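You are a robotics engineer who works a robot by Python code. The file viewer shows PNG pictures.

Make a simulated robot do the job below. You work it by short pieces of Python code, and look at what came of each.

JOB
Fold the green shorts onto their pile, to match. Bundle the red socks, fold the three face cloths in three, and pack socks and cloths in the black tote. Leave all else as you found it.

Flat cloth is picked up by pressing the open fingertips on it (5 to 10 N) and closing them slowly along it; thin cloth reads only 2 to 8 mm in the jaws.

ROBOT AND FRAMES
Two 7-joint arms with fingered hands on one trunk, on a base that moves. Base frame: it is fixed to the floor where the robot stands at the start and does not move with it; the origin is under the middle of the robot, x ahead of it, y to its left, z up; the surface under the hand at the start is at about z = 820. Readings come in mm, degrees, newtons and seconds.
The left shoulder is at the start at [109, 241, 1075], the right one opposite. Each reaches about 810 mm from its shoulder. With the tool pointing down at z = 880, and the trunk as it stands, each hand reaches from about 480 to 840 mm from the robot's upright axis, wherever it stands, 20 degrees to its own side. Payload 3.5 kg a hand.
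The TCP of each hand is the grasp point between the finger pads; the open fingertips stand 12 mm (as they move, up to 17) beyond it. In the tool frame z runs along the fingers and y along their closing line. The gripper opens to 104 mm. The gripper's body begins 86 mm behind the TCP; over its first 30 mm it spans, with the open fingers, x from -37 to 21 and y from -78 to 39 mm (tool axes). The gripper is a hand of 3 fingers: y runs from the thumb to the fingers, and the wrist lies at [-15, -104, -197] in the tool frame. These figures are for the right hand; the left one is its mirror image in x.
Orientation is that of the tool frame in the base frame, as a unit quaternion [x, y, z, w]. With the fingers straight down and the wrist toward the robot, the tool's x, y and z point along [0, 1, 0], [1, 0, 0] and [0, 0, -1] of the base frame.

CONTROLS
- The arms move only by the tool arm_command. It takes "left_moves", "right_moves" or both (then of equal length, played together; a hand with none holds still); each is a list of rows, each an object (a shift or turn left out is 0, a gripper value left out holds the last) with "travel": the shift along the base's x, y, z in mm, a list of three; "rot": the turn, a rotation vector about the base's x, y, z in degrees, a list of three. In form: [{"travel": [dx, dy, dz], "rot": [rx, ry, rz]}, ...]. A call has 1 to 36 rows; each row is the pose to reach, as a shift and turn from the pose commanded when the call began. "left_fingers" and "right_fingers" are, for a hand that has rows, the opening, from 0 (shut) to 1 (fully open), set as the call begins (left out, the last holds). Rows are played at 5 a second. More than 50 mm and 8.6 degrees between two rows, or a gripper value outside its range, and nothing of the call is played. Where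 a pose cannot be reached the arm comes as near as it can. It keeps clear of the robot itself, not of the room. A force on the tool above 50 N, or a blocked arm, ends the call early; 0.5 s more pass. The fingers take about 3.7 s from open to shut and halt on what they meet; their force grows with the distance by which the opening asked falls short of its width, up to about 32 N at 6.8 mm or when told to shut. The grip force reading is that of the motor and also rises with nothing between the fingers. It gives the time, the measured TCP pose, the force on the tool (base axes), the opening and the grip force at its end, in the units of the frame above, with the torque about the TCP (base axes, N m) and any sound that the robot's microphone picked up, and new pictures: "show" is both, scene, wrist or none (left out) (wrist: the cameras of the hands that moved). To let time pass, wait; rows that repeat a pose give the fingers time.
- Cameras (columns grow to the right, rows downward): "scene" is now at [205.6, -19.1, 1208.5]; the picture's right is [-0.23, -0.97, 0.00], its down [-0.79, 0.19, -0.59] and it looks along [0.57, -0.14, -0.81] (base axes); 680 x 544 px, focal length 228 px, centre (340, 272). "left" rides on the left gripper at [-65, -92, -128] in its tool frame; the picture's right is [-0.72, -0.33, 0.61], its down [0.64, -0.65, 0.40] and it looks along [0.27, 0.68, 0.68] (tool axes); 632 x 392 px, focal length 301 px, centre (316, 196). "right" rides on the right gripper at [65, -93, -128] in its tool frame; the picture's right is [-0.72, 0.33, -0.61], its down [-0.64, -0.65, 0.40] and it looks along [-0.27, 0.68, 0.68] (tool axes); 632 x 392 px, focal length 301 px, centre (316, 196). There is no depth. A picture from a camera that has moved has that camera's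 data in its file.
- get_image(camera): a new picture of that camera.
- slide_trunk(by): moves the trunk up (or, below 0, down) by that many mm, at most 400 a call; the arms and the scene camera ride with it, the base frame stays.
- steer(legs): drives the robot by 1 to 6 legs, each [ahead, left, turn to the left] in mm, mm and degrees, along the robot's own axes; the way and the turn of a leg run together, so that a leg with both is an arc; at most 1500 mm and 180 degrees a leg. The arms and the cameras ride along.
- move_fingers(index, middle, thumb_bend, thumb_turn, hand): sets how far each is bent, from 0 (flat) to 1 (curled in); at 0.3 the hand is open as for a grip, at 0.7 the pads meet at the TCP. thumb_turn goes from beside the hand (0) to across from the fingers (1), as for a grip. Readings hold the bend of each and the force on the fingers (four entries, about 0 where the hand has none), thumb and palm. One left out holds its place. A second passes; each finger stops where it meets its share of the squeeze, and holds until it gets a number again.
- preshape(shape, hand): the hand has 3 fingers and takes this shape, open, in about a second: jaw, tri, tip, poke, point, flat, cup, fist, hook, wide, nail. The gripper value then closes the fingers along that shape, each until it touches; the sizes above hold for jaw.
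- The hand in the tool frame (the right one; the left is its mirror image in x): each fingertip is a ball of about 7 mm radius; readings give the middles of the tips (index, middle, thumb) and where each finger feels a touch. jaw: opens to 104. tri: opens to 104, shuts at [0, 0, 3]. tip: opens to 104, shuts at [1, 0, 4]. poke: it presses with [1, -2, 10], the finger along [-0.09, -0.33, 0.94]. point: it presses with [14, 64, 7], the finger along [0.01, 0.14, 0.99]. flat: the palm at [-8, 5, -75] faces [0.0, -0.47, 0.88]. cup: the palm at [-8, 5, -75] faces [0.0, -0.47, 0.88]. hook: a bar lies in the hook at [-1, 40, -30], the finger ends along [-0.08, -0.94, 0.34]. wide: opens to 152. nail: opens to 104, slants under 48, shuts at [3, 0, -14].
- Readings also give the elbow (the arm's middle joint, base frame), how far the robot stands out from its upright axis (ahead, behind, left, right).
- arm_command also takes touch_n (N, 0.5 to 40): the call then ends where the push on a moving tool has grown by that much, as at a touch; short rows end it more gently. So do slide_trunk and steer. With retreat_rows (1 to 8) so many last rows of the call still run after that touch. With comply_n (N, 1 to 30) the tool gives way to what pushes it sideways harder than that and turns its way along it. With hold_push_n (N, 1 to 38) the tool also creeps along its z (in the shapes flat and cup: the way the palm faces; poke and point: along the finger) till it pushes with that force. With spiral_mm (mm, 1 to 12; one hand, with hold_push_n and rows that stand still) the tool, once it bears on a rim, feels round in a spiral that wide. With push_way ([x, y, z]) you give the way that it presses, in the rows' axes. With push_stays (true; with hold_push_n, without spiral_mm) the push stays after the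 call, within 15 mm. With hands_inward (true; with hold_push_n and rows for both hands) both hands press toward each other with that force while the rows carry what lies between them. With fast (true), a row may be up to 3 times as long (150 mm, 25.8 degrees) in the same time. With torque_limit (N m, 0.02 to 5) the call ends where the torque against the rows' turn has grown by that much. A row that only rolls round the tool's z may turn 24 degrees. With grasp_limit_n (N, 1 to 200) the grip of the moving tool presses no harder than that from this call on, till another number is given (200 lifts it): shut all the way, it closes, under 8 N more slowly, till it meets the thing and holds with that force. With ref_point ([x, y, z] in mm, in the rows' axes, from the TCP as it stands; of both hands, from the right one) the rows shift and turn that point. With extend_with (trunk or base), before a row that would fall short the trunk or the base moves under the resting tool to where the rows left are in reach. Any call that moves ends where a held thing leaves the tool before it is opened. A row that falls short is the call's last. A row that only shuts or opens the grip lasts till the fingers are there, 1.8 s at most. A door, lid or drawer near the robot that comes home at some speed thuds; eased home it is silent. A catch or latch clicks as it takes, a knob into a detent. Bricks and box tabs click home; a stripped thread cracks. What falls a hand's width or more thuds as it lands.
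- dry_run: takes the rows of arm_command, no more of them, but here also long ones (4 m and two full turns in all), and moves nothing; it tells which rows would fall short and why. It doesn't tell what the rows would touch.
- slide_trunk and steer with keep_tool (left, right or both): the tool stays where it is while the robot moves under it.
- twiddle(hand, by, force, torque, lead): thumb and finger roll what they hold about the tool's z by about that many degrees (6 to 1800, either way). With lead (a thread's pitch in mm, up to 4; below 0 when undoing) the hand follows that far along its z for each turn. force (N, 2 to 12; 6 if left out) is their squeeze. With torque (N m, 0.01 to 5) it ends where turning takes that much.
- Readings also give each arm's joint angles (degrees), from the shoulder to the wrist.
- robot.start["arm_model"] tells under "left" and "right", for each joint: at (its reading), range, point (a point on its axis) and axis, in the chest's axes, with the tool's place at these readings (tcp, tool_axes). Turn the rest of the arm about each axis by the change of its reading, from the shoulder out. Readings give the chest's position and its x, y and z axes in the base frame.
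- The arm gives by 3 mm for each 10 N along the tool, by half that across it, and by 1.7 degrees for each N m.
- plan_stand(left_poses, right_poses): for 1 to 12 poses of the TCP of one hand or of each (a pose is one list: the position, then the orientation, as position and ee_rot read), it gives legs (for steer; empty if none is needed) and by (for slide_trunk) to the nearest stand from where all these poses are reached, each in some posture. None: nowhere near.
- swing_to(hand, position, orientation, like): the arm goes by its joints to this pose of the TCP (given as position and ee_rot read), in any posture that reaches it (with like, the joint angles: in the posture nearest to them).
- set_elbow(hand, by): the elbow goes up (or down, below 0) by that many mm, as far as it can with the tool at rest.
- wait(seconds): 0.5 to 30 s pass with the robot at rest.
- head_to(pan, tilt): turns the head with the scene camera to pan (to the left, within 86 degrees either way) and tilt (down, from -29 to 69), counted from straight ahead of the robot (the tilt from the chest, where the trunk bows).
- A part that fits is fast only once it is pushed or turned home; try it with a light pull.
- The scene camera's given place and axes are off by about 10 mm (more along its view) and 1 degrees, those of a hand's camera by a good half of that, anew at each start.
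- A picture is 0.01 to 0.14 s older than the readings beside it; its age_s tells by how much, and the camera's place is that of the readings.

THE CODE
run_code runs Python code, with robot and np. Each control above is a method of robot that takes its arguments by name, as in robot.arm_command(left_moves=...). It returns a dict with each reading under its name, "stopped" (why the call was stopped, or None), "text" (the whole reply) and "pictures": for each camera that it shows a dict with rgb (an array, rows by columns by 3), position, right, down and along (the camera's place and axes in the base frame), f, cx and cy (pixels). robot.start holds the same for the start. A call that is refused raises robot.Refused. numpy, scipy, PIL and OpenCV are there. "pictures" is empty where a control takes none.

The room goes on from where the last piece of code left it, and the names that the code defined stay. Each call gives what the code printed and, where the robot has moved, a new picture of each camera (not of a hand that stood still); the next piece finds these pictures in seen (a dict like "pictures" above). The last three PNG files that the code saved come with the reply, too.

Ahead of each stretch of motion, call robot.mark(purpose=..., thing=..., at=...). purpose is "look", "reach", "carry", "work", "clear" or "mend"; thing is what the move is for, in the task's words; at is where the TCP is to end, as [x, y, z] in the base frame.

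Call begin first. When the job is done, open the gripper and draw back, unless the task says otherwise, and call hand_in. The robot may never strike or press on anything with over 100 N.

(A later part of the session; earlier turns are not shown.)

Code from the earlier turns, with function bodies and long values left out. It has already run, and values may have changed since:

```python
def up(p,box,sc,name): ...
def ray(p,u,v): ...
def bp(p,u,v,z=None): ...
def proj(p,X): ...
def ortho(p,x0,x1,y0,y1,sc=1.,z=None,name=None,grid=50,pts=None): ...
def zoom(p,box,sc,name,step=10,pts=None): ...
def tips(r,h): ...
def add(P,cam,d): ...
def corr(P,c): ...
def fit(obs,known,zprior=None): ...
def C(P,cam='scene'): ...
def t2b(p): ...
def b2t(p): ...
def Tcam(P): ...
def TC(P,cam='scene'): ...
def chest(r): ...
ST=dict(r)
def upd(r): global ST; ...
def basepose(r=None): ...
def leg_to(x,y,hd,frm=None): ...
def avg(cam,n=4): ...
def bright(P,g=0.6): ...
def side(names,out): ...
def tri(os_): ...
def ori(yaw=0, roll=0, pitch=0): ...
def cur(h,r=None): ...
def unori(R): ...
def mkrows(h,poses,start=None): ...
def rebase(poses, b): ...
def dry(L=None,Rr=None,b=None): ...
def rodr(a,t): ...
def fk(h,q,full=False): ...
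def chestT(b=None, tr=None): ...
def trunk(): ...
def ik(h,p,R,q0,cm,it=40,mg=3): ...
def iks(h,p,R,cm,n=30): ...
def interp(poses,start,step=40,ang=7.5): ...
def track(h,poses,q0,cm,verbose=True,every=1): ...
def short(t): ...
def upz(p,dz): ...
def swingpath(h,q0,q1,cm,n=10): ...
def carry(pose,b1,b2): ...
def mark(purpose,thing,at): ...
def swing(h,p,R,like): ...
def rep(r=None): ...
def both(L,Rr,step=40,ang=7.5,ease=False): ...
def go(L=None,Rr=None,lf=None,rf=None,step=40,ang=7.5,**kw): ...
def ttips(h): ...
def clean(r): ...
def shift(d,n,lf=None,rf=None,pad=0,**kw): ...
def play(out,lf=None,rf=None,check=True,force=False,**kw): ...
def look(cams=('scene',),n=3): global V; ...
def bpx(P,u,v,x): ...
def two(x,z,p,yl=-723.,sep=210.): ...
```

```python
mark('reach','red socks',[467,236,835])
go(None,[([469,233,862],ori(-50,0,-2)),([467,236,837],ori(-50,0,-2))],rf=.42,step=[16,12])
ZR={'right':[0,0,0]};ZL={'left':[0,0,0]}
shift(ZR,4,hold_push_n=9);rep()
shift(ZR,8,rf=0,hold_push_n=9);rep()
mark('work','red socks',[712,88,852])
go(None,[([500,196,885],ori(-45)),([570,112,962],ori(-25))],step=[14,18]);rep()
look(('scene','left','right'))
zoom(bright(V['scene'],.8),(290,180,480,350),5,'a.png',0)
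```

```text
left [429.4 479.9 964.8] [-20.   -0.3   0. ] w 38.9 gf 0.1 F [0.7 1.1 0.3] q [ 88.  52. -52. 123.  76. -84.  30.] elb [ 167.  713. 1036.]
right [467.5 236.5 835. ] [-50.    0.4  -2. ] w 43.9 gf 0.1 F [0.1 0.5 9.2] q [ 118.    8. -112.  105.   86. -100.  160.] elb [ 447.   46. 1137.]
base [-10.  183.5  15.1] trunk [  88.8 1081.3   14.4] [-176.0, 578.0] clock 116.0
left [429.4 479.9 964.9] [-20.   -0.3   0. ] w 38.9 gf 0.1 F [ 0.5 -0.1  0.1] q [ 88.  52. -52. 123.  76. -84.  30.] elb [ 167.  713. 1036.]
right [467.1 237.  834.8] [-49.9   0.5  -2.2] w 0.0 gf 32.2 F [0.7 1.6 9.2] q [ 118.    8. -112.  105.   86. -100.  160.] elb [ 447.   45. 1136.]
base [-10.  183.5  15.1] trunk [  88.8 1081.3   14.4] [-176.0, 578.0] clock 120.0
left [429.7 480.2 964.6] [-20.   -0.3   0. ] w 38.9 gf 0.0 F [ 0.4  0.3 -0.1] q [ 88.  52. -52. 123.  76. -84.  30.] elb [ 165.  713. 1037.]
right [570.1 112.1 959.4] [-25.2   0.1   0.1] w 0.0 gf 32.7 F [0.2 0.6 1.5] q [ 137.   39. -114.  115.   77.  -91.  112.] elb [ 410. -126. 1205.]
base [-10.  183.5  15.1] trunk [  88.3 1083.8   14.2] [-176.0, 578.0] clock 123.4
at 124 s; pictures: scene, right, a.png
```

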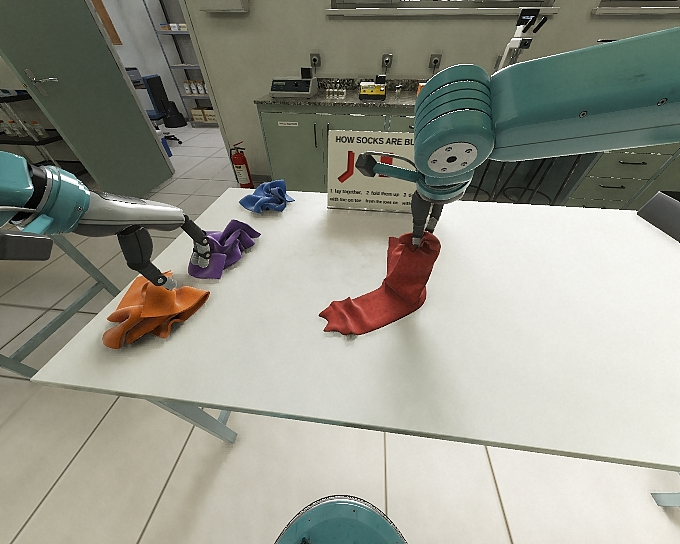

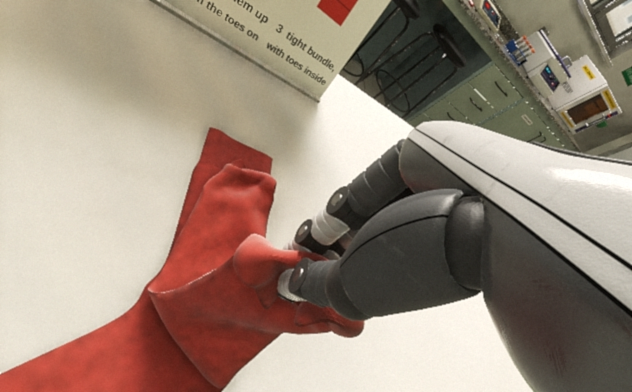

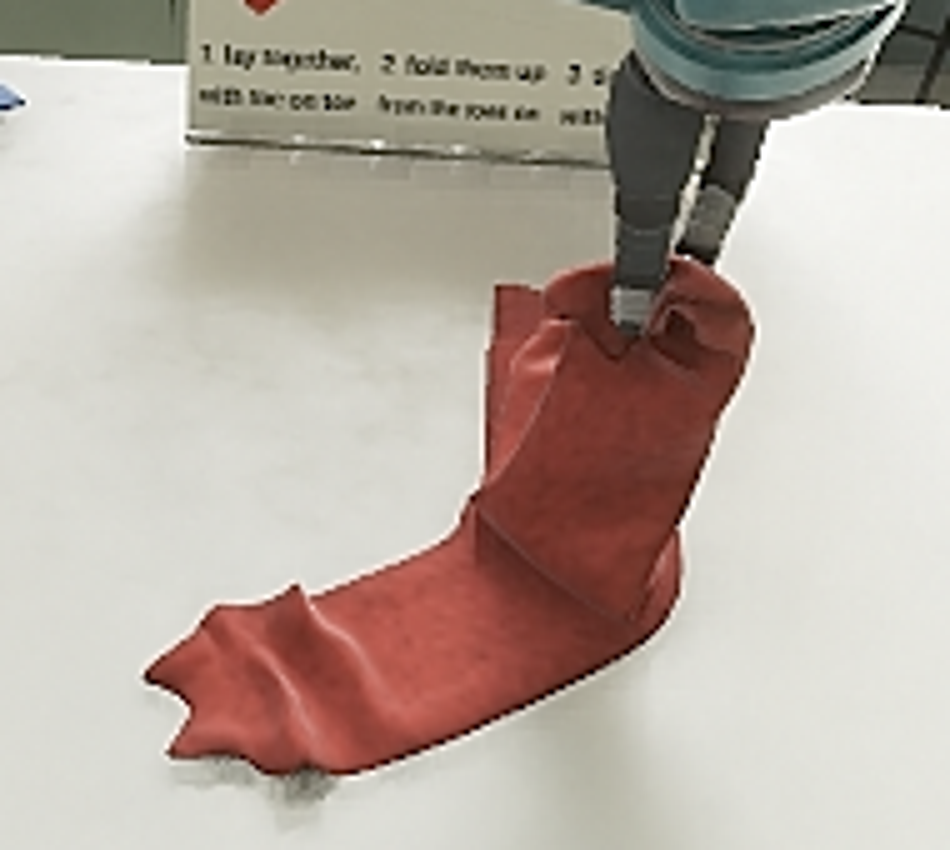

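```python
mark('work','red socks',[700,89,850])
go(None,[([700,89,850],ori(-5,0,-10))],step=18)
shift({'right':[0,0,4]},4,rf=.3,pad=1)
mark('mend','red socks',[470,232,835])
go(None,[([696,90,885],ori(-7,0,-6)),([560,150,900],ori(-35)),([478,222,868],ori(-50,0,-2))],rf=.4,step=[16,40,32],ang=8);rep()
look(('scene','left','right'))
ortho(V['scene'],380,820,0,340,2,z=828,name='t1.png',grid=50)
ortho(V['right'],380,820,0,340,2,z=828,name='t2.png',grid=50);side(['t1.png','t2.png'],'a.png')
```

```text
left [429.7 479.6 964.8] [-20.   -0.3   0. ] w 38.9 gf 0.1 F [1.  1.  0.6] q [ 88.  52. -52. 123.  76. -84.  30.] elb [ 166.  713. 1036.]
right [478.2 221.5 868. ] [-50.    0.3  -2. ] w 41.4 gf 0.1 F [0.8 0.9 2.7] q [ 122.   11. -110.  107.   88. -102.  156.] elb [ 445.   24. 1159.]
base [-10.  183.5  15.1] trunk [  89.1 1081.6   14.4] [-176.0, 578.0] clock 129.7
at 130 s; pictures: scene, right, a.png
```

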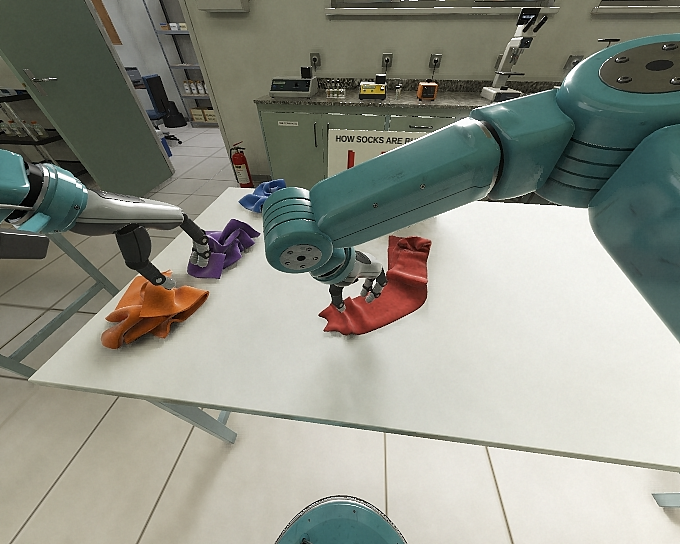

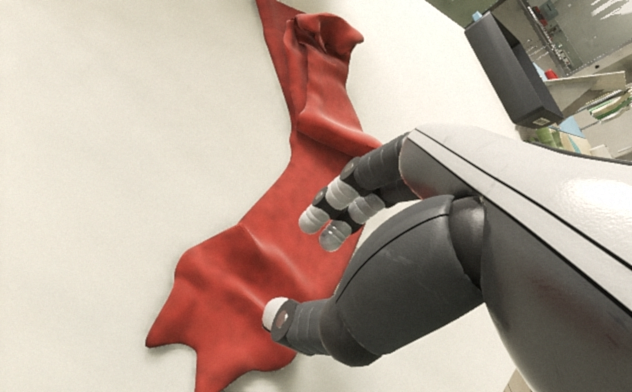

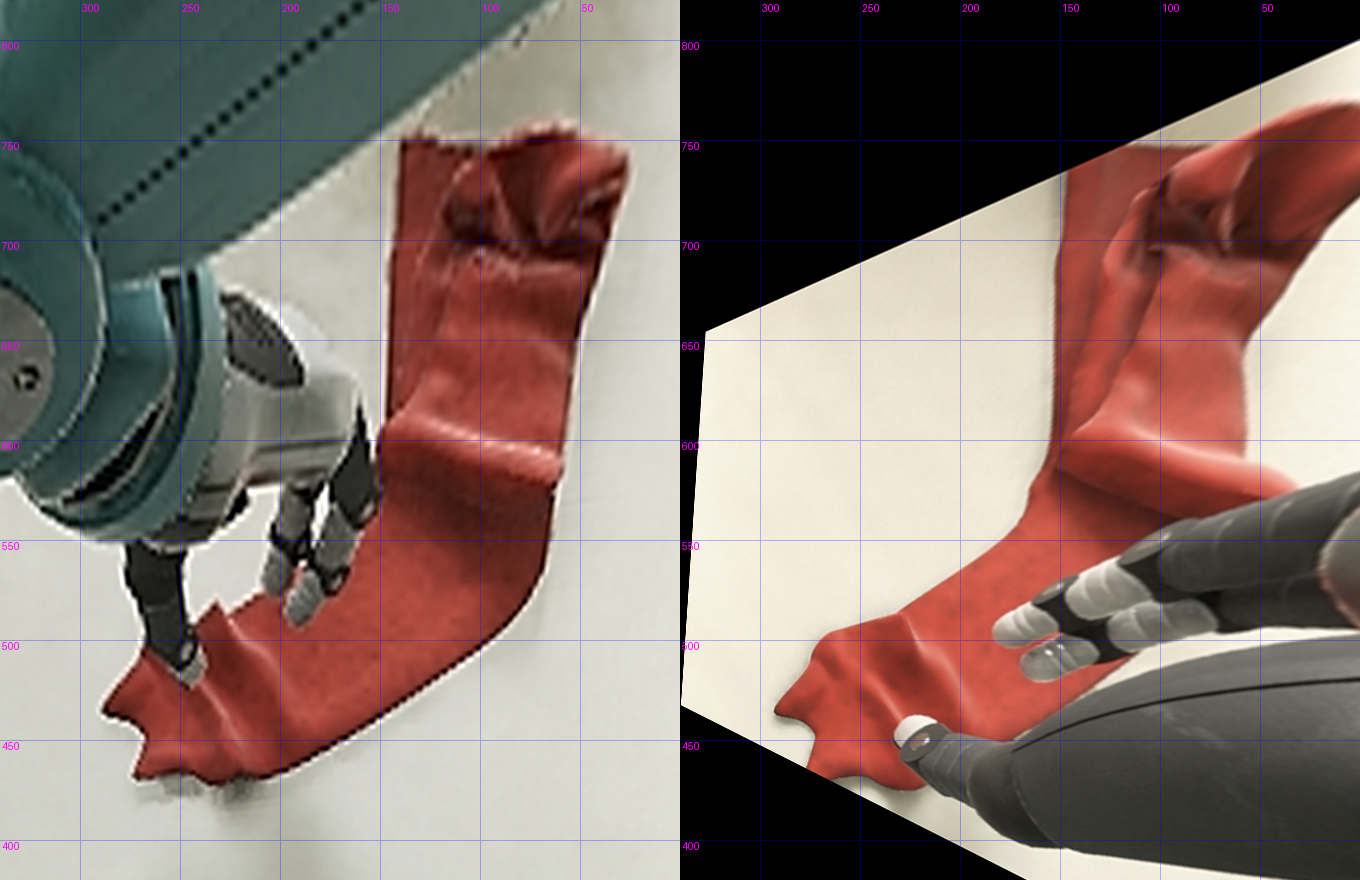

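```python
def pinch(h,n=7,rows=6,push=3,d=(0,0,0)):
    shift({h:[0,0,0]},push,hold_push_n=n)
    shift({h:list(d)},rows,hold_push_n=n,**{h[0]+'f':0})
    p,R=cur(h);print('pinched',h,p,ST[h+'_width'],b2t(ST[h+'_ft_force']))
mark('reach','red socks',[465,241,834])
go(None,[([466,240,852],ori(-50,0,-2)),([465,241,834],ori(-50,0,-2))],rf=.3,step=[14,10])
pinch('right',7,5)
mark('work','red socks',[540,127,848])
go(None,[([503,183,903],ori(-52,0,-10)),([541,126,847],ori(-54,0,-24))],step=15,ang=5)
shift({'right':[0,0,3]},3,rf=.25,pad=1)
go(None,[([548,118,885],ori(-48,0,-18)),([640,95,905],ori(-15,0,-4))],rf=.5,step=[16,30],ang=8);rep()
look(('scene','left','right'))
ortho(V['scene'],420,800,0,280,2.4,z=845,name='t1.png',grid=50)
ortho(V['right'],420,800,0,280,2.4,z=845,name='t2.png',grid=50);side(['t1.png','t2.png'],'a.png')
```

```text
pinched right [465.2 241.2 832.9] 0.0 [0.5 1.5 6.6]
left [429.7 480.  964.7] [-20.   -0.3   0. ] w 38.9 gf 0.1 F [0.8 0.4 0.5] q [ 88.  52. -52. 123.  76. -84.  30.] elb [ 166.  713. 1036.]
right [640.2  95.2 905.4] [-15.1  -0.4  -4. ] w 51.5 gf 0.0 F [0.2 0.3 1.3] q [ 124.   44. -110.  101.   69.  -80.   90.] elb [ 425. -143. 1147.]
base [-10.  183.5  15.1] trunk [  89.1 1081.5   14.4] [-176.0, 578.0] clock 141.1
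at 141 s; pictures: scene, right, a.png
```

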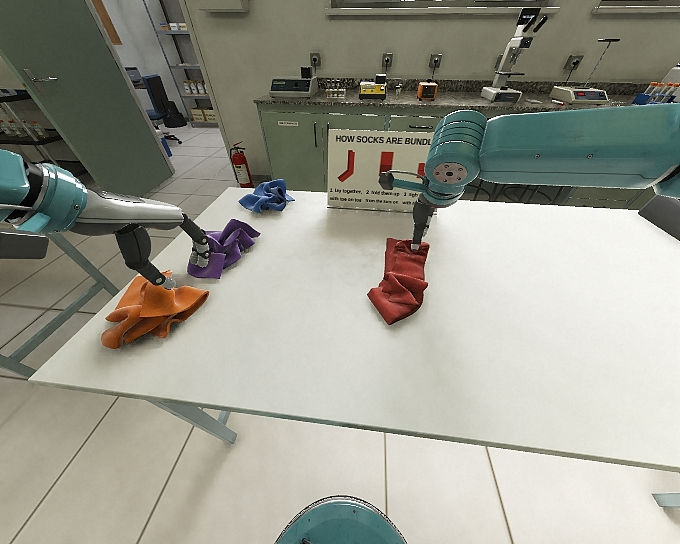

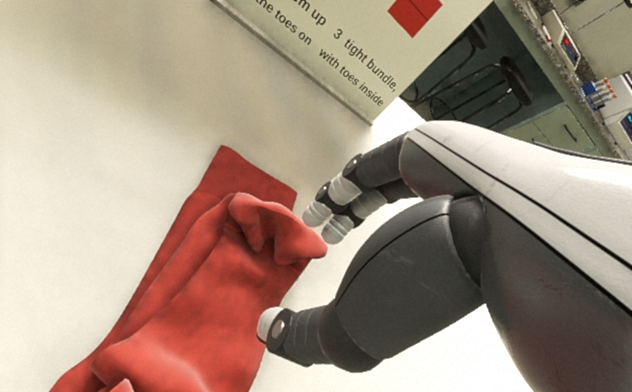

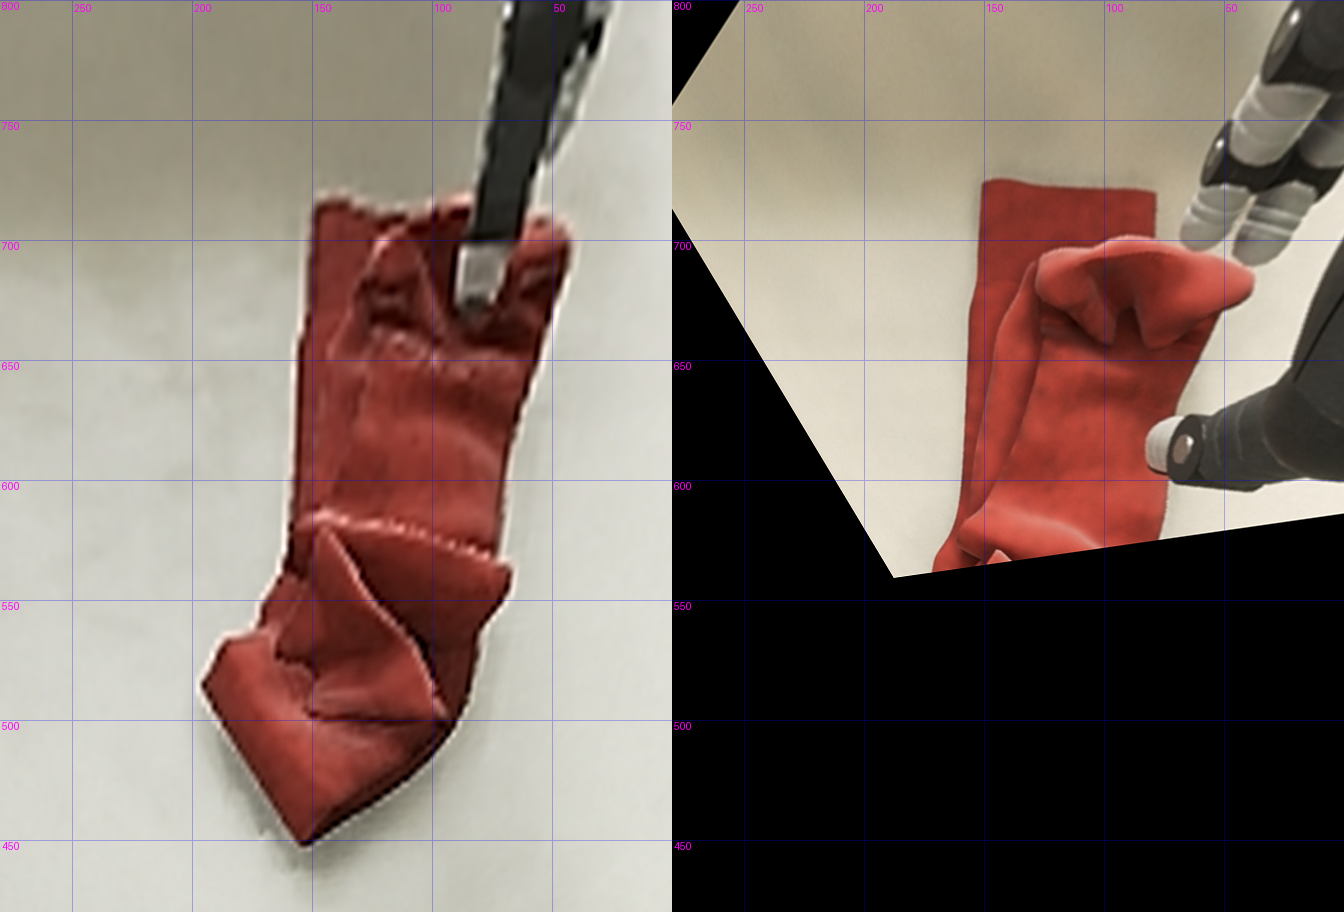

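```python
mark('work','red socks',[612,103,866])
go(None,[([678,86,888],ori(-8,0,-2)),([681,85,852],ori(-8,0,-2))],step=[22,14])
shift(ZR,9,rf=0);rep()
go(None,[([655,92,884],ori(-8,0,8)),([612,103,868],ori(-8,0,25))],step=12,ang=5)
shift({'right':[0,0,4]},3,rf=.25,pad=1)
go(None,[([600,106,905],ori(-12,0,18)),([505,155,900],ori(-42,0,0))],rf=.35,step=[16,30],ang=8);rep()
look(('scene','left','right'))
ortho(V['scene'],420,800,0,280,2.4,z=835,name='t1.png',grid=50)
ortho(V['right'],420,800,0,280,2.4,z=835,name='t2.png',grid=50);side(['t1.png','t2.png'],'a.png')
```

```text
left [429.7 480.  964.7] [-20.   -0.3   0. ] w 38.9 gf 0.1 F [ 1.   0.7 -0.1] q [ 88.  52. -52. 123.  76. -84.  30.] elb [ 167.  713. 1036.]
right [680.5  85.  852.1] [-8.1  0.3 -1.9] w 0.0 gf 32.0 F [-0.2  0.9  0.9] q [ 118.   44. -114.   94.   63.  -66.   83.] elb [ 430. -143. 1120.]
base [-10.  183.5  15.1] trunk [  89.3 1081.    14.4] [-176.0, 578.0] clock 147.0
left [429.9 479.9 964.3] [-20.   -0.3   0. ] w 38.9 gf 0.1 F [1.3 0.5 0. ] q [ 88.  52. -52. 123.  76. -84.  30.] elb [ 166.  713. 1037.]
right [504.5 156.1 899.9] [-42.    0.1   0. ] w 36.7 gf 0.0 F [0.5 1.1 2.4] q [ 126.   26. -110.  118.   82. -103.  144.] elb [ 442.  -53. 1175.]
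base [-10.  183.5  15.1] trunk [  88.6 1083.2   14.3] [-176.0, 578.0] clock 152.5
at 152 s; pictures: scene, right, a.png
```

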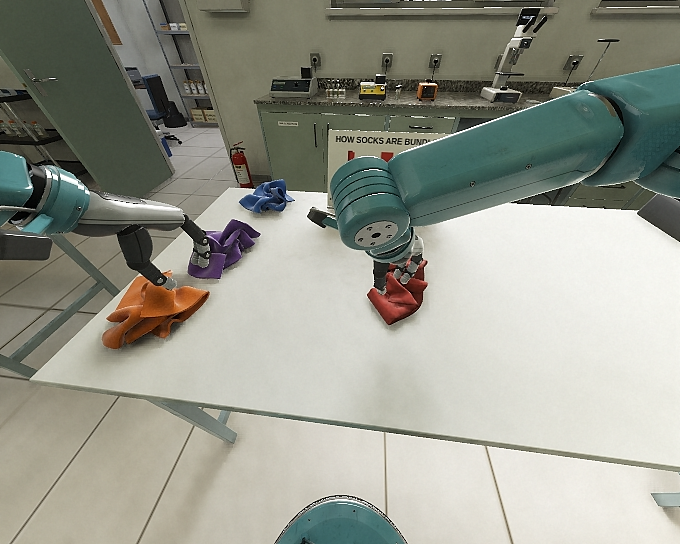

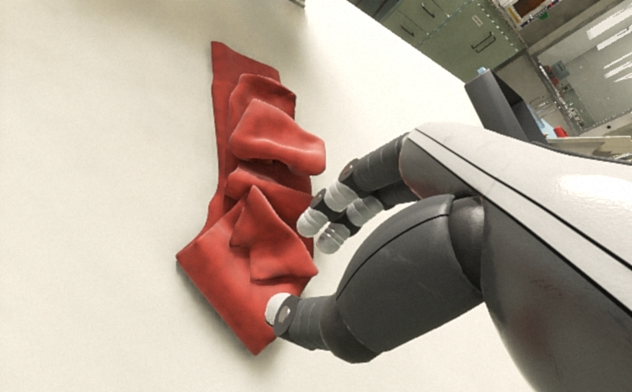

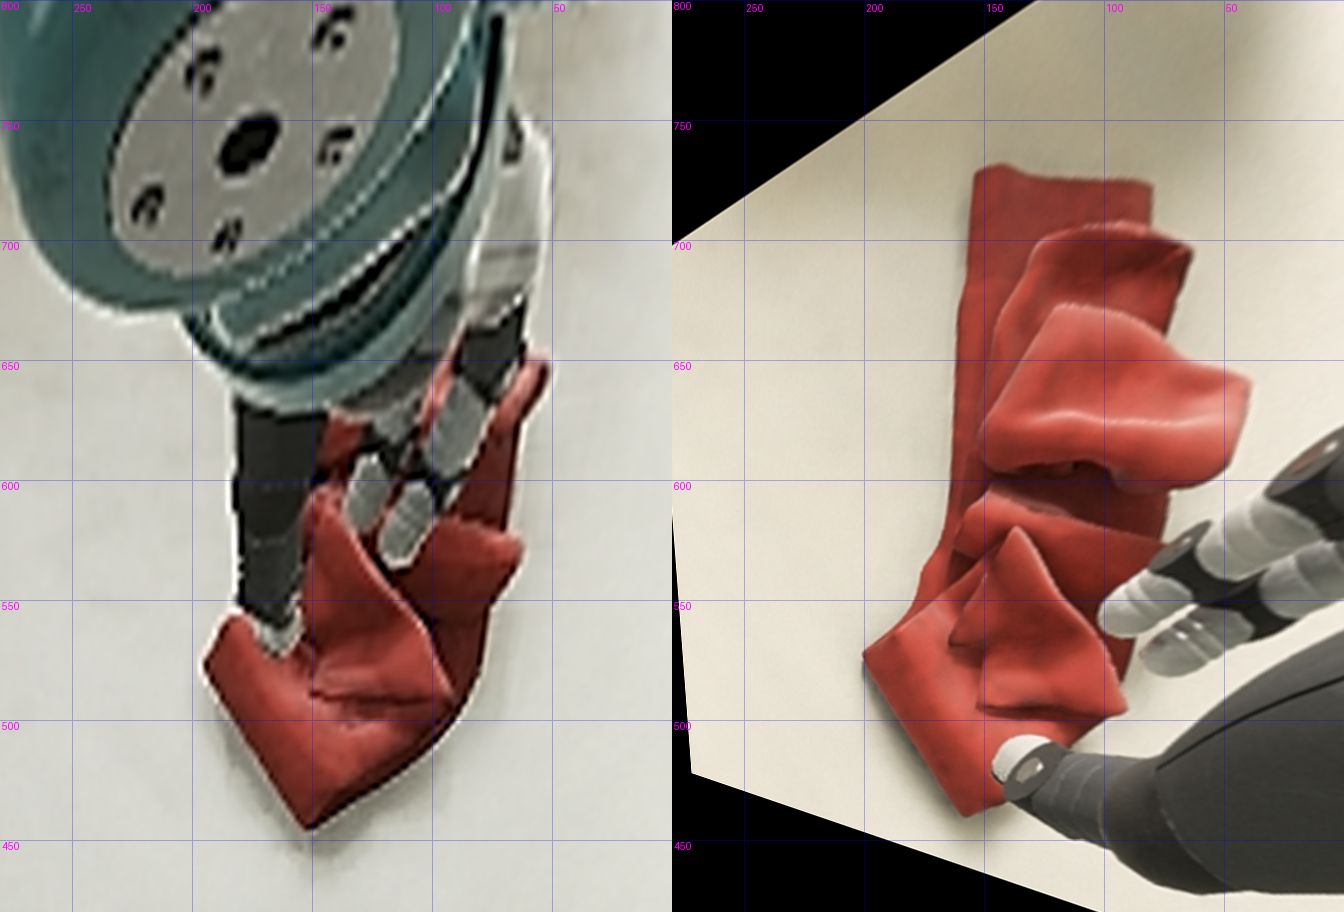

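```python
mark('reach','red socks',[493,175,833])
go(None,[([493,175,868],ori(-52,0,-2)),([493,175,834],ori(-52,0,-2))],rf=.27,step=[18,12])
pinch('right',7,5,d=(5,-8,0))
mark('work','red socks',[712,112,862])
go(None,[([520,148,880],ori(-45,0,-4)),([590,120,950],ori(-25,0,-10))],step=14,ang=5);rep()
look(('scene','left','right'))
zoom(bright(V['scene'],.7),(330,190,470,330),6,'a.png',0)
```

```text
pinched right [498.3 166.5 835. ] 0.0 [1.4 0.5 5.8]
left [429.7 480.  964.7] [-20.   -0.3   0. ] w 38.9 gf 0.1 F [1.1 0.2 0.1] q [ 88.  52. -52. 123.  76. -84.  30.] elb [ 166.  713. 1037.]
right [589.9 119.9 949.2] [-25.   -0.1 -10.1] w 0.0 gf 32.2 F [0.1 0.6 1.4] q [ 131.   40. -110.  103.   83.  -89.  101.] elb [ 421. -125. 1182.]
base [-10.  183.5  15.1] trunk [  88.4 1083.    14.3] [-176.0, 578.0] clock 159.5
at 160 s; pictures: scene, right, a.png
```

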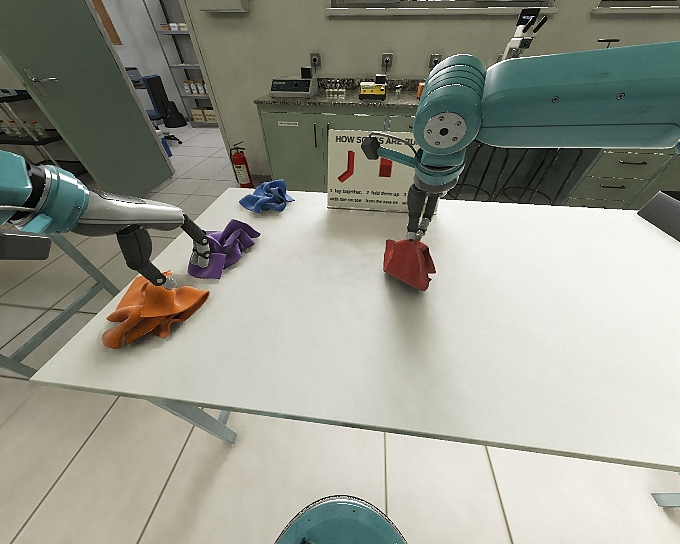

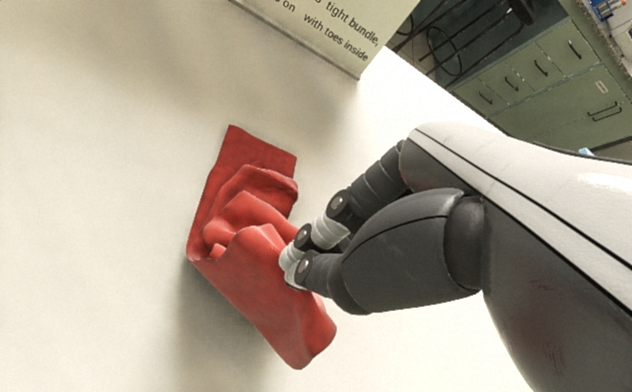

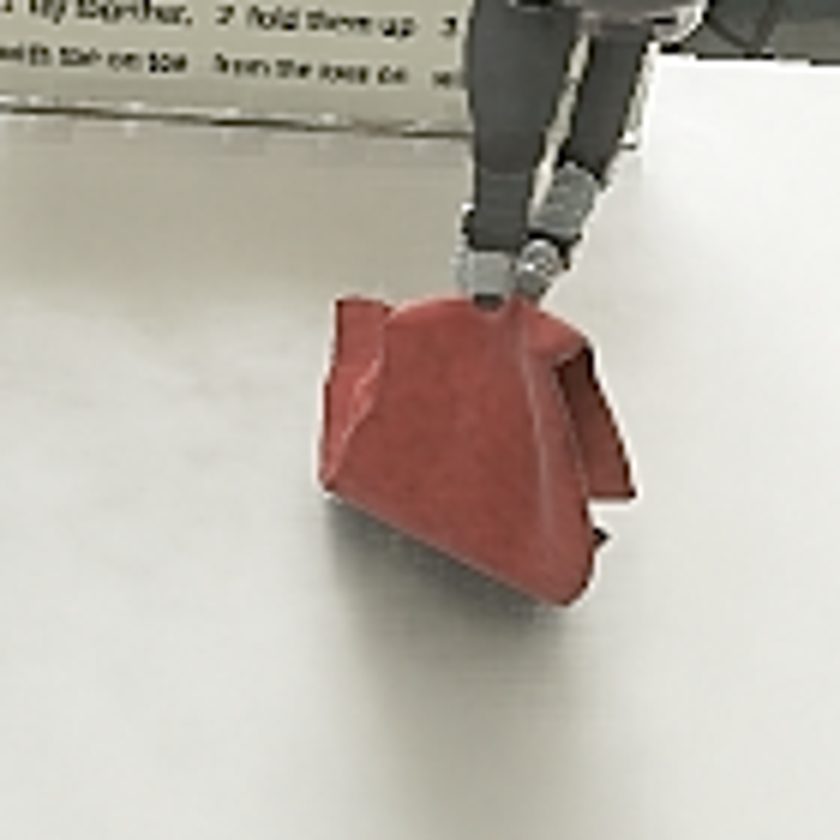

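```python
print(bp(V['right'],230,125,824),bp(V['right'],297,157,824),bp(V['right'],187,258,824))
go(None,[([655,114,925],ori(-8,0,-16)),([708,114,874],ori(2,0,-24))],step=13,ang=5);rep()
look(('scene','left','right'))
zoom(bright(V['scene'],.7),(350,190,470,310),6,'t1.png',0)
zoom(bright(V['right'],.8),(140,170,400,392),3.2,'t2.png',0);side(['t1.png','t2.png'],'a.png')
ortho(V['scene'],520,800,0,240,3,z=835,name='b.png',grid=50)
```

```text
[733.7 148.5 824. ] [728.4  69.1 824. ] [597.9 156.7 824. ]
left [429.8 480.  964.6] [-20.   -0.3   0. ] w 38.9 gf 0.1 F [ 0.9 -0.1 -0.1] q [ 88.  52. -52. 123.  76. -85.  30.] elb [ 167.  713. 1035.]
right [708.5 113.7 873.3] [  2.2  -0.  -24. ] w 0.0 gf 32.4 F [-0.6  0.3  0.8] q [ 113.   26. -105.   50.   95.  -76.   37.] elb [ 457.  -51. 1109.]
base [-10.  183.5  15.1] trunk [  89.5 1080.8   14.4] [-176.0, 578.0] clock 162.6
at 163 s; pictures: scene, right, a.png, b.png
```

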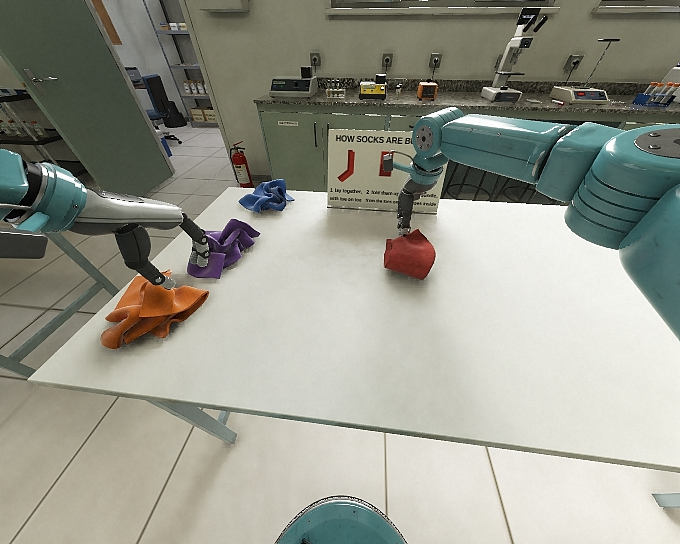

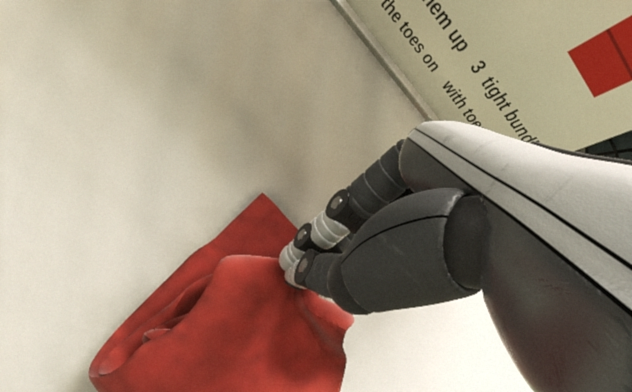

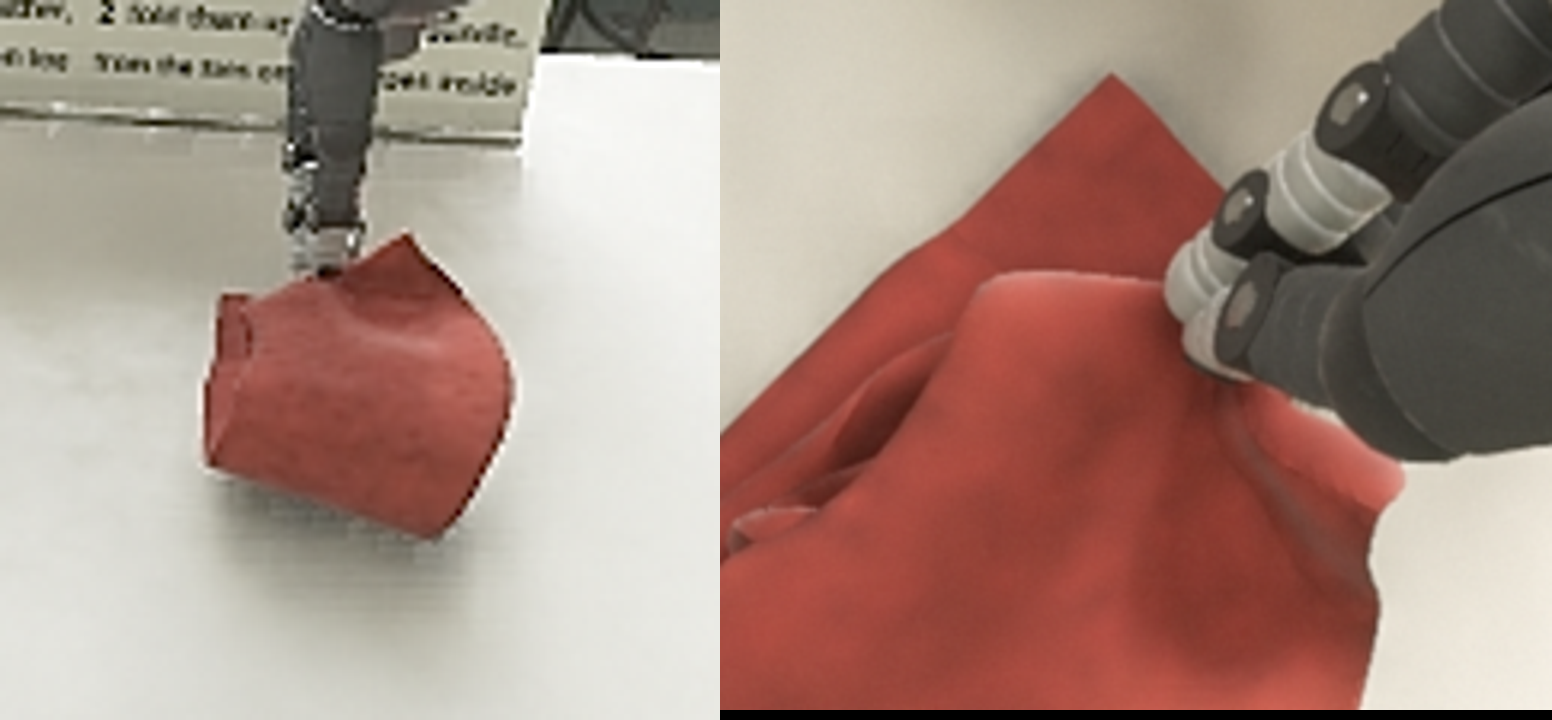

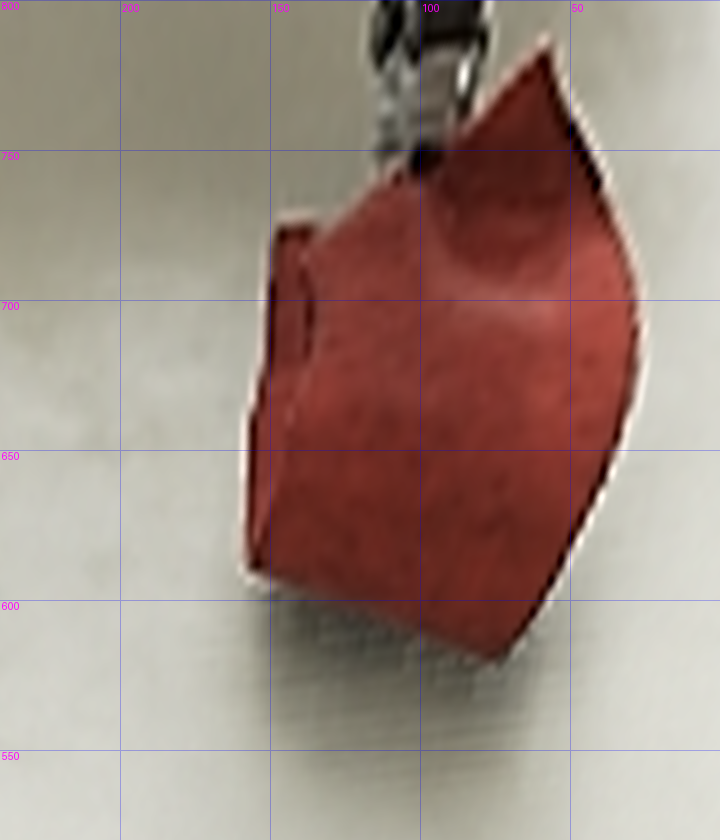

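```python
go(None,[([724,120,862],ori(5,0,-27)),([731,122,846],ori(6,0,-30))],step=8,ang=3);rep()
mark('clear','red socks',[640,20,960])
shift({'right':[3,0,4]},3,rf=.2,pad=1)
go(None,[([745,118,885],ori(6,0,-22)),([735,90,925],ori(10,0,-8)),([640,-10,955],ori(15,0,0))],rf=.38,step=[14,25,35],ang=8);rep()
look(('scene','left','right'))
zoom(bright(V['scene'],.7),(350,200,470,310),6,'t1.png',0)
ortho(V['scene'],540,800,0,240,2.6,z=845,name='t2.png',grid=50);side(['t1.png','t2.png'],'a.png')
```

```text
DRY: right hand would fall short: row 5, 6 (row 5: the arm is stretched; short by 7.0 mm and 1.0 degrees; the last pose is in reach with the trunk moved by -50.0 mm; with extend_with the robot looks for a place from which the rows are in reach)
right fingertips at the last pose, as now bent (base frame): [[720.0, -168.0, 844.0], [716.0, -185.0, 843.0], [715.0, -174.0, 846.0]]
Traceback (most recent call last):
  File "code58", line 2, in <module>
    go(None,[([724,120,862],ori(5,0,-27)),([731,122,846],ori(6,0,-30))],step=8,ang=3);rep()
    ~~^^^^^^^^^^^^^^^^^^^^^^^^^^^^^^^^^^^^^^^^^^^^^^^^^^^^^^^^^^^^^^^^^^^^^^^^^^^^^^^
  File "code20", line 30, in go
    return play(both(L,Rr,step,ang),lf,rf,**kw)
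  File "code21", line 17, in play
    if not force: raise RuntimeError('not played')
                  ^^^^^^^^^^^^^^^^^^^^^^^^^^^^^^^^
RuntimeError: not played
at 163 s; pictures: scene
```

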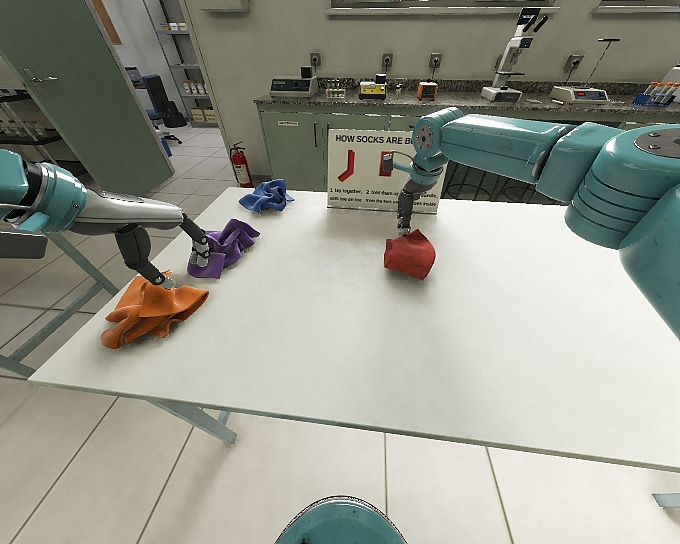

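```python
mark('work','red socks',[730,122,847])
go(None,[([723,120,862],ori(5,0,-23)),([730,122,847],ori(6,0,-22))],step=8,ang=3);rep()
mark('clear','red socks',[640,-10,955])
shift({'right':[3,0,4]},3,rf=.2,pad=1)
go(None,[([740,118,888],ori(6,0,-15)),([730,90,925],ori(10,0,-6)),([640,-10,955],ori(15,0,0))],rf=.38,step=[14,25,35],ang=8);rep()
look(('scene','left','right'))
zoom(bright(V['scene'],.7),(350,200,470,310),6,'t1.png',0)
ortho(V['scene'],540,800,0,240,2.6,z=845,name='t2.png',grid=50);side(['t1.png','t2.png'],'a.png')
```

```text
left [429.7 480.  964.7] [-20.   -0.3   0. ] w 38.9 gf 0.0 F [ 1.4 -0.5  0.5] q [ 88.  52. -52. 123.  76. -85.  30.] elb [ 167.  713. 1035.]
right [729.3 122.  847.7] [  5.9   0.2 -22.2] w 0.0 gf 8.7 F [-0.6  0.5  0.4] q [ 108.   21. -103.   40.   95.  -72.   29.] elb [ 460.  -24. 1088.]
base [-10.  183.5  15.1] trunk [  89.3 1080.8   14.4] [-176.0, 578.0] clock 164.3
left [429.6 480.1 964.6] [-20.   -0.3   0. ] w 38.9 gf 0.1 F [0.6 0.7 0.3] q [ 88.  52. -52. 123.  76. -84.  30.] elb [ 166.  713. 1036.]
right [640.8 -10.  955.1] [15.   0.1  0.2] w 36.7 gf 0.0 F [-0.3  0.3  0.1] q [ 130.   69. -107.  106.   77.  -64.   41.] elb [ 347. -250. 1127.]
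base [-10.1 183.6  15.1] trunk [  88.8 1082.5   14.3] [-176.0, 578.0] clock 168.2
at 168 s; pictures: scene, right, a.png
```

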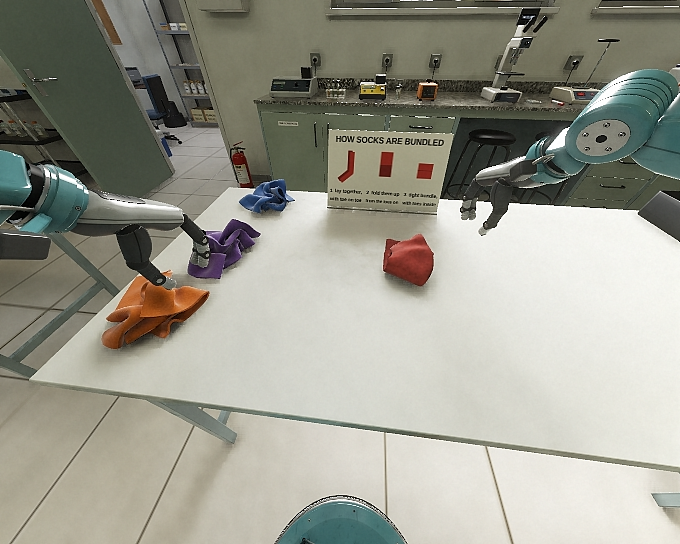

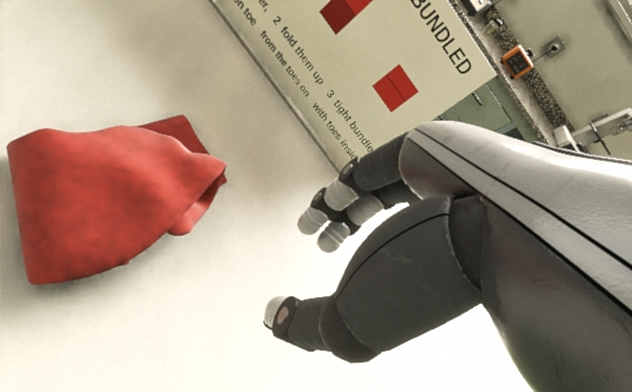

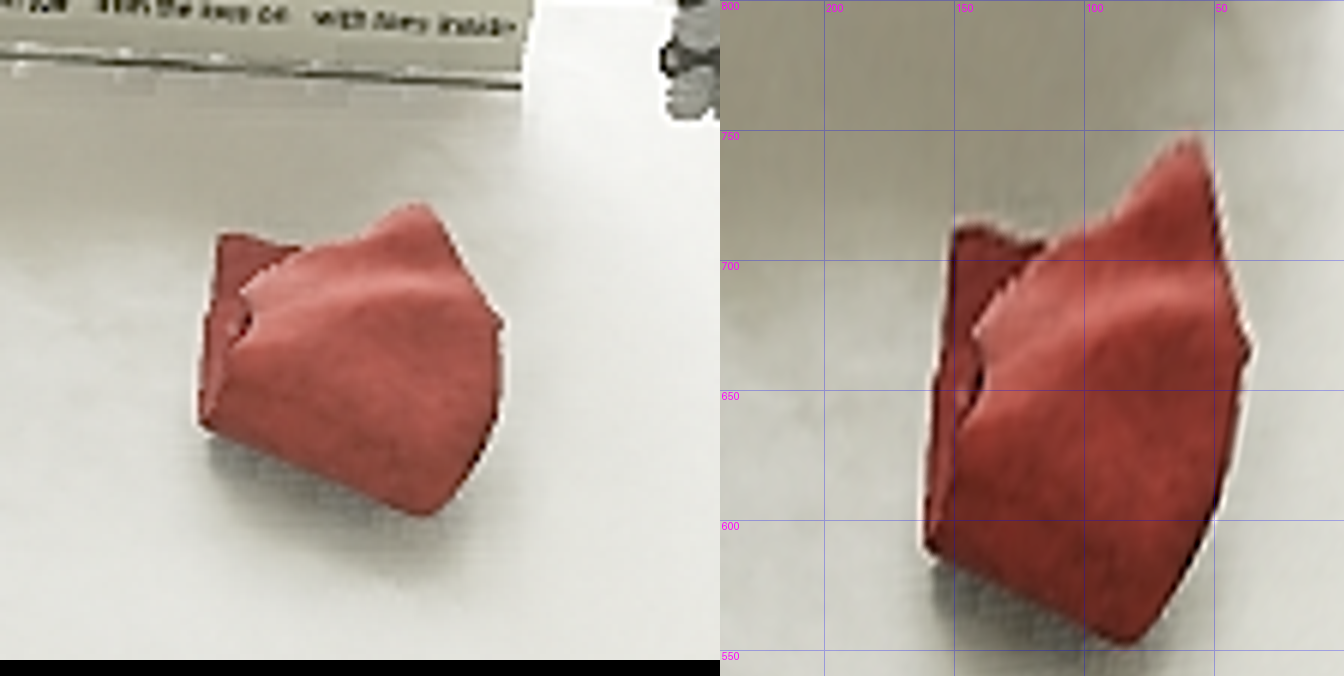

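```python
S_,L_,R_=V['scene'],V['left'],V['right']
for n,a,b in (('outer heel',(421,286),(31,283)),('inner heel',(383.5,270),(7,145)),('front right',(419,234),(226,165)),('cuff left',(386.5,239),(184,115))):print(n,tri([(S_,a),(R_,b)]))
look(('scene','left'),8)
zoom(bright(V['scene'],.8),(90,260,220,360),10,'a.png',10)
zoom(bright(V['left'],.7),(220,280,400,392),6,'b.png',10)
```

```text
outer heel (array([563.8,  75.9, 831.6]), [0.7639680776584484, 2.7384439199269384])
inner heel (array([598.6, 159.4, 838.5]), [0.16724666550075148, 0.5917043724561644])
front right (array([702.5,  73.5, 873.3]), [0.3896493954895995, 1.1444237223565799])
cuff left (array([734. , 147.1, 828.5]), [0.16663726264390755, 0.45890782342027064])
at 168 s; pictures: a.png, b.png
```

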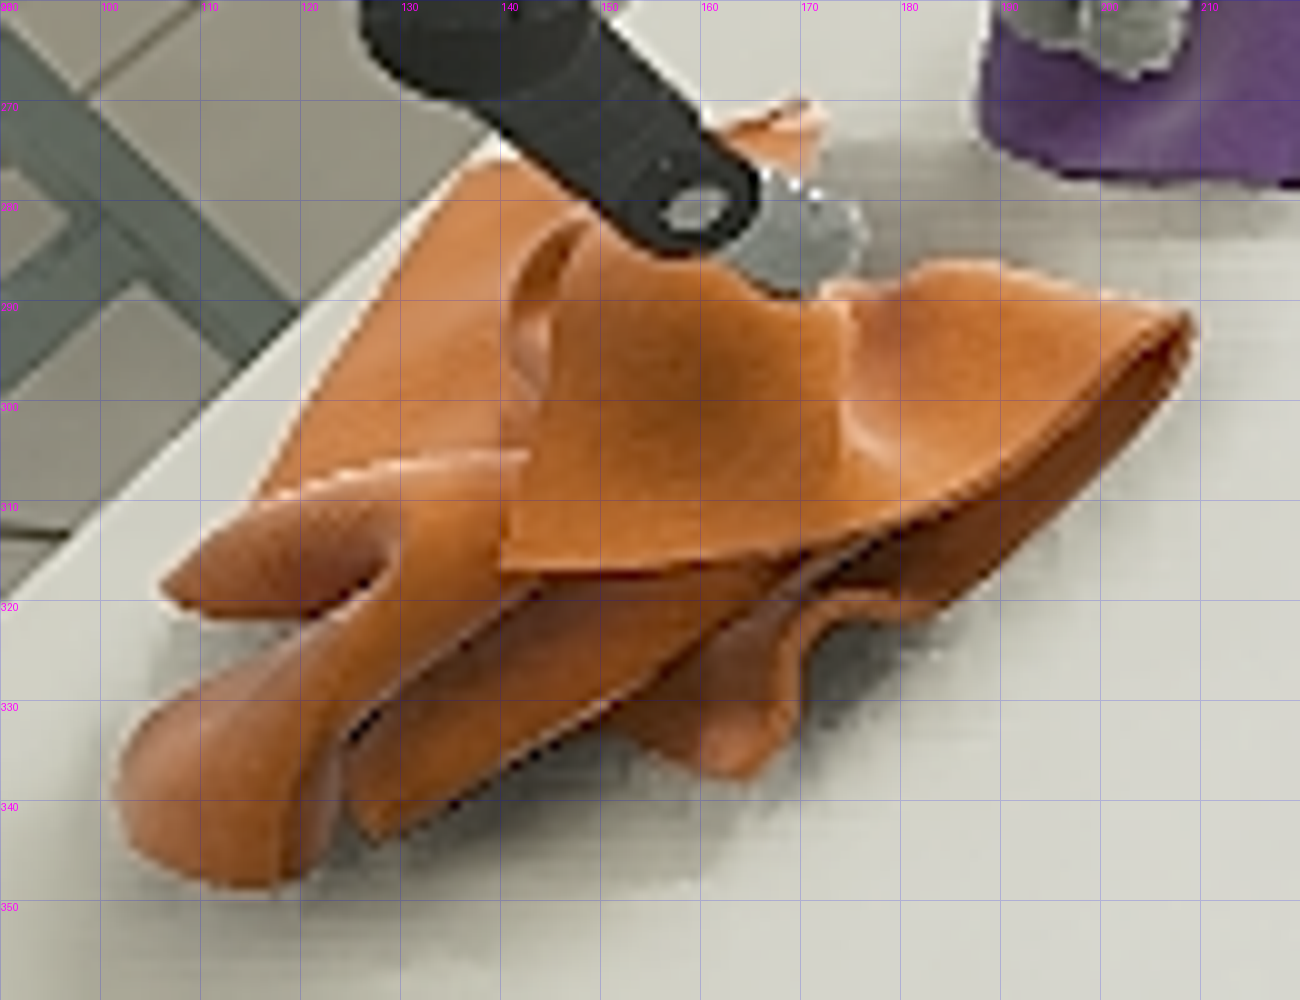

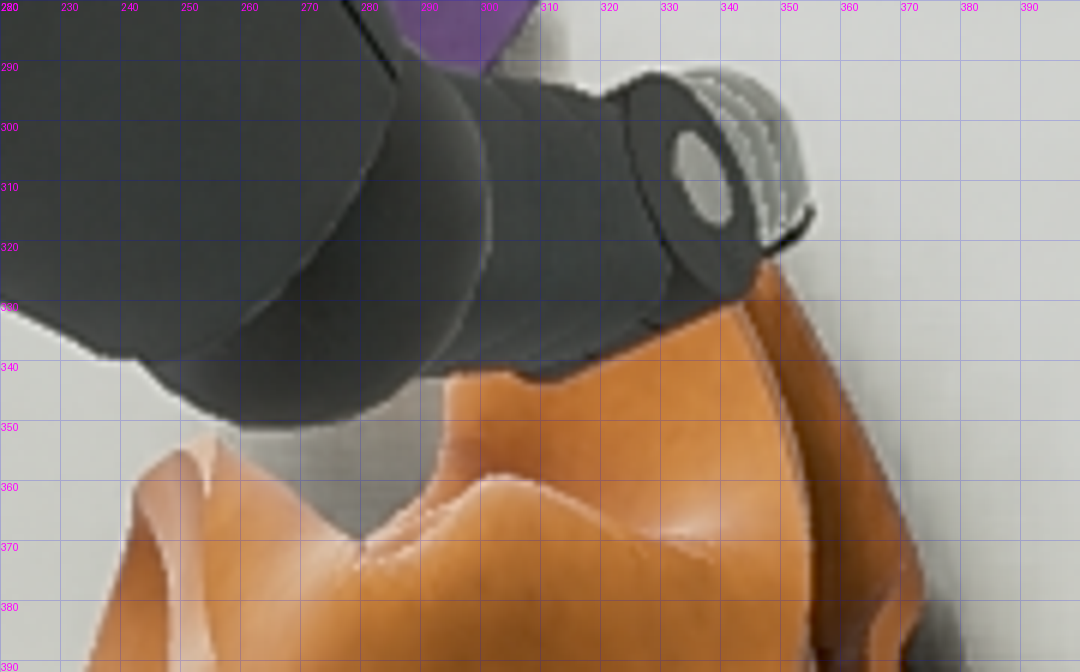

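```python
HV={'o1':V['scene'],'o1L':V['left']}
S6=(-170,420,0)
mark('reach','face cloths',[340,725,985])
upd(robot.steer(legs=[leg_to(*S6)]))
go([([340,735,985],ori(-25,0,0))],[([400,230,985],ori(20,10,10))],step=35)
upd(robot.head_to(pan=15,tilt=42));rep()
look(('scene','left','right'),6)
def zoomat(P,X,half,size,name,step=10,g=.8,pts=None):
    uv,d=proj(P,X);r=int(half*P['f']/d)+1;u,v=int(uv[0]),int(uv[1])
    zoom(bright(P,g),(u-r,v-r,u+r,v+r),size/(2*r),name,step,None if pts is None else proj(P,np.array(pts,float))[0])
zoomat(V['scene'],[440,620,845],125,780,'t1.png');zoomat(V['left'],[440,620,845],125,780,'t2.png',20,.7);side(['t1.png','t2.png'],'a.png')
```

```text
left [339.7 735.  985. ] [-25.   -0.1   0.1] w 38.9 gf 0.1 F [0.6 0.4 0.7] q [ 83.  72. -44. 116.  85. -80.  16.] elb [  49.  941. 1057.]
right [399.7 229.9 985.1] [20.1  9.8 10.1] w 36.7 gf 0.0 F [-0.3 -0.2 -0.4] q [ 126.   60. -101.  115.   80.  -49.   44.] elb [ 101.  -69. 1136.]
base [-168.7  424.2    0.3] trunk [  87.  1083.3   14.3] [-177.0, 578.0] clock 173.2
at 173 s; pictures: scene, right, left, a.png
```

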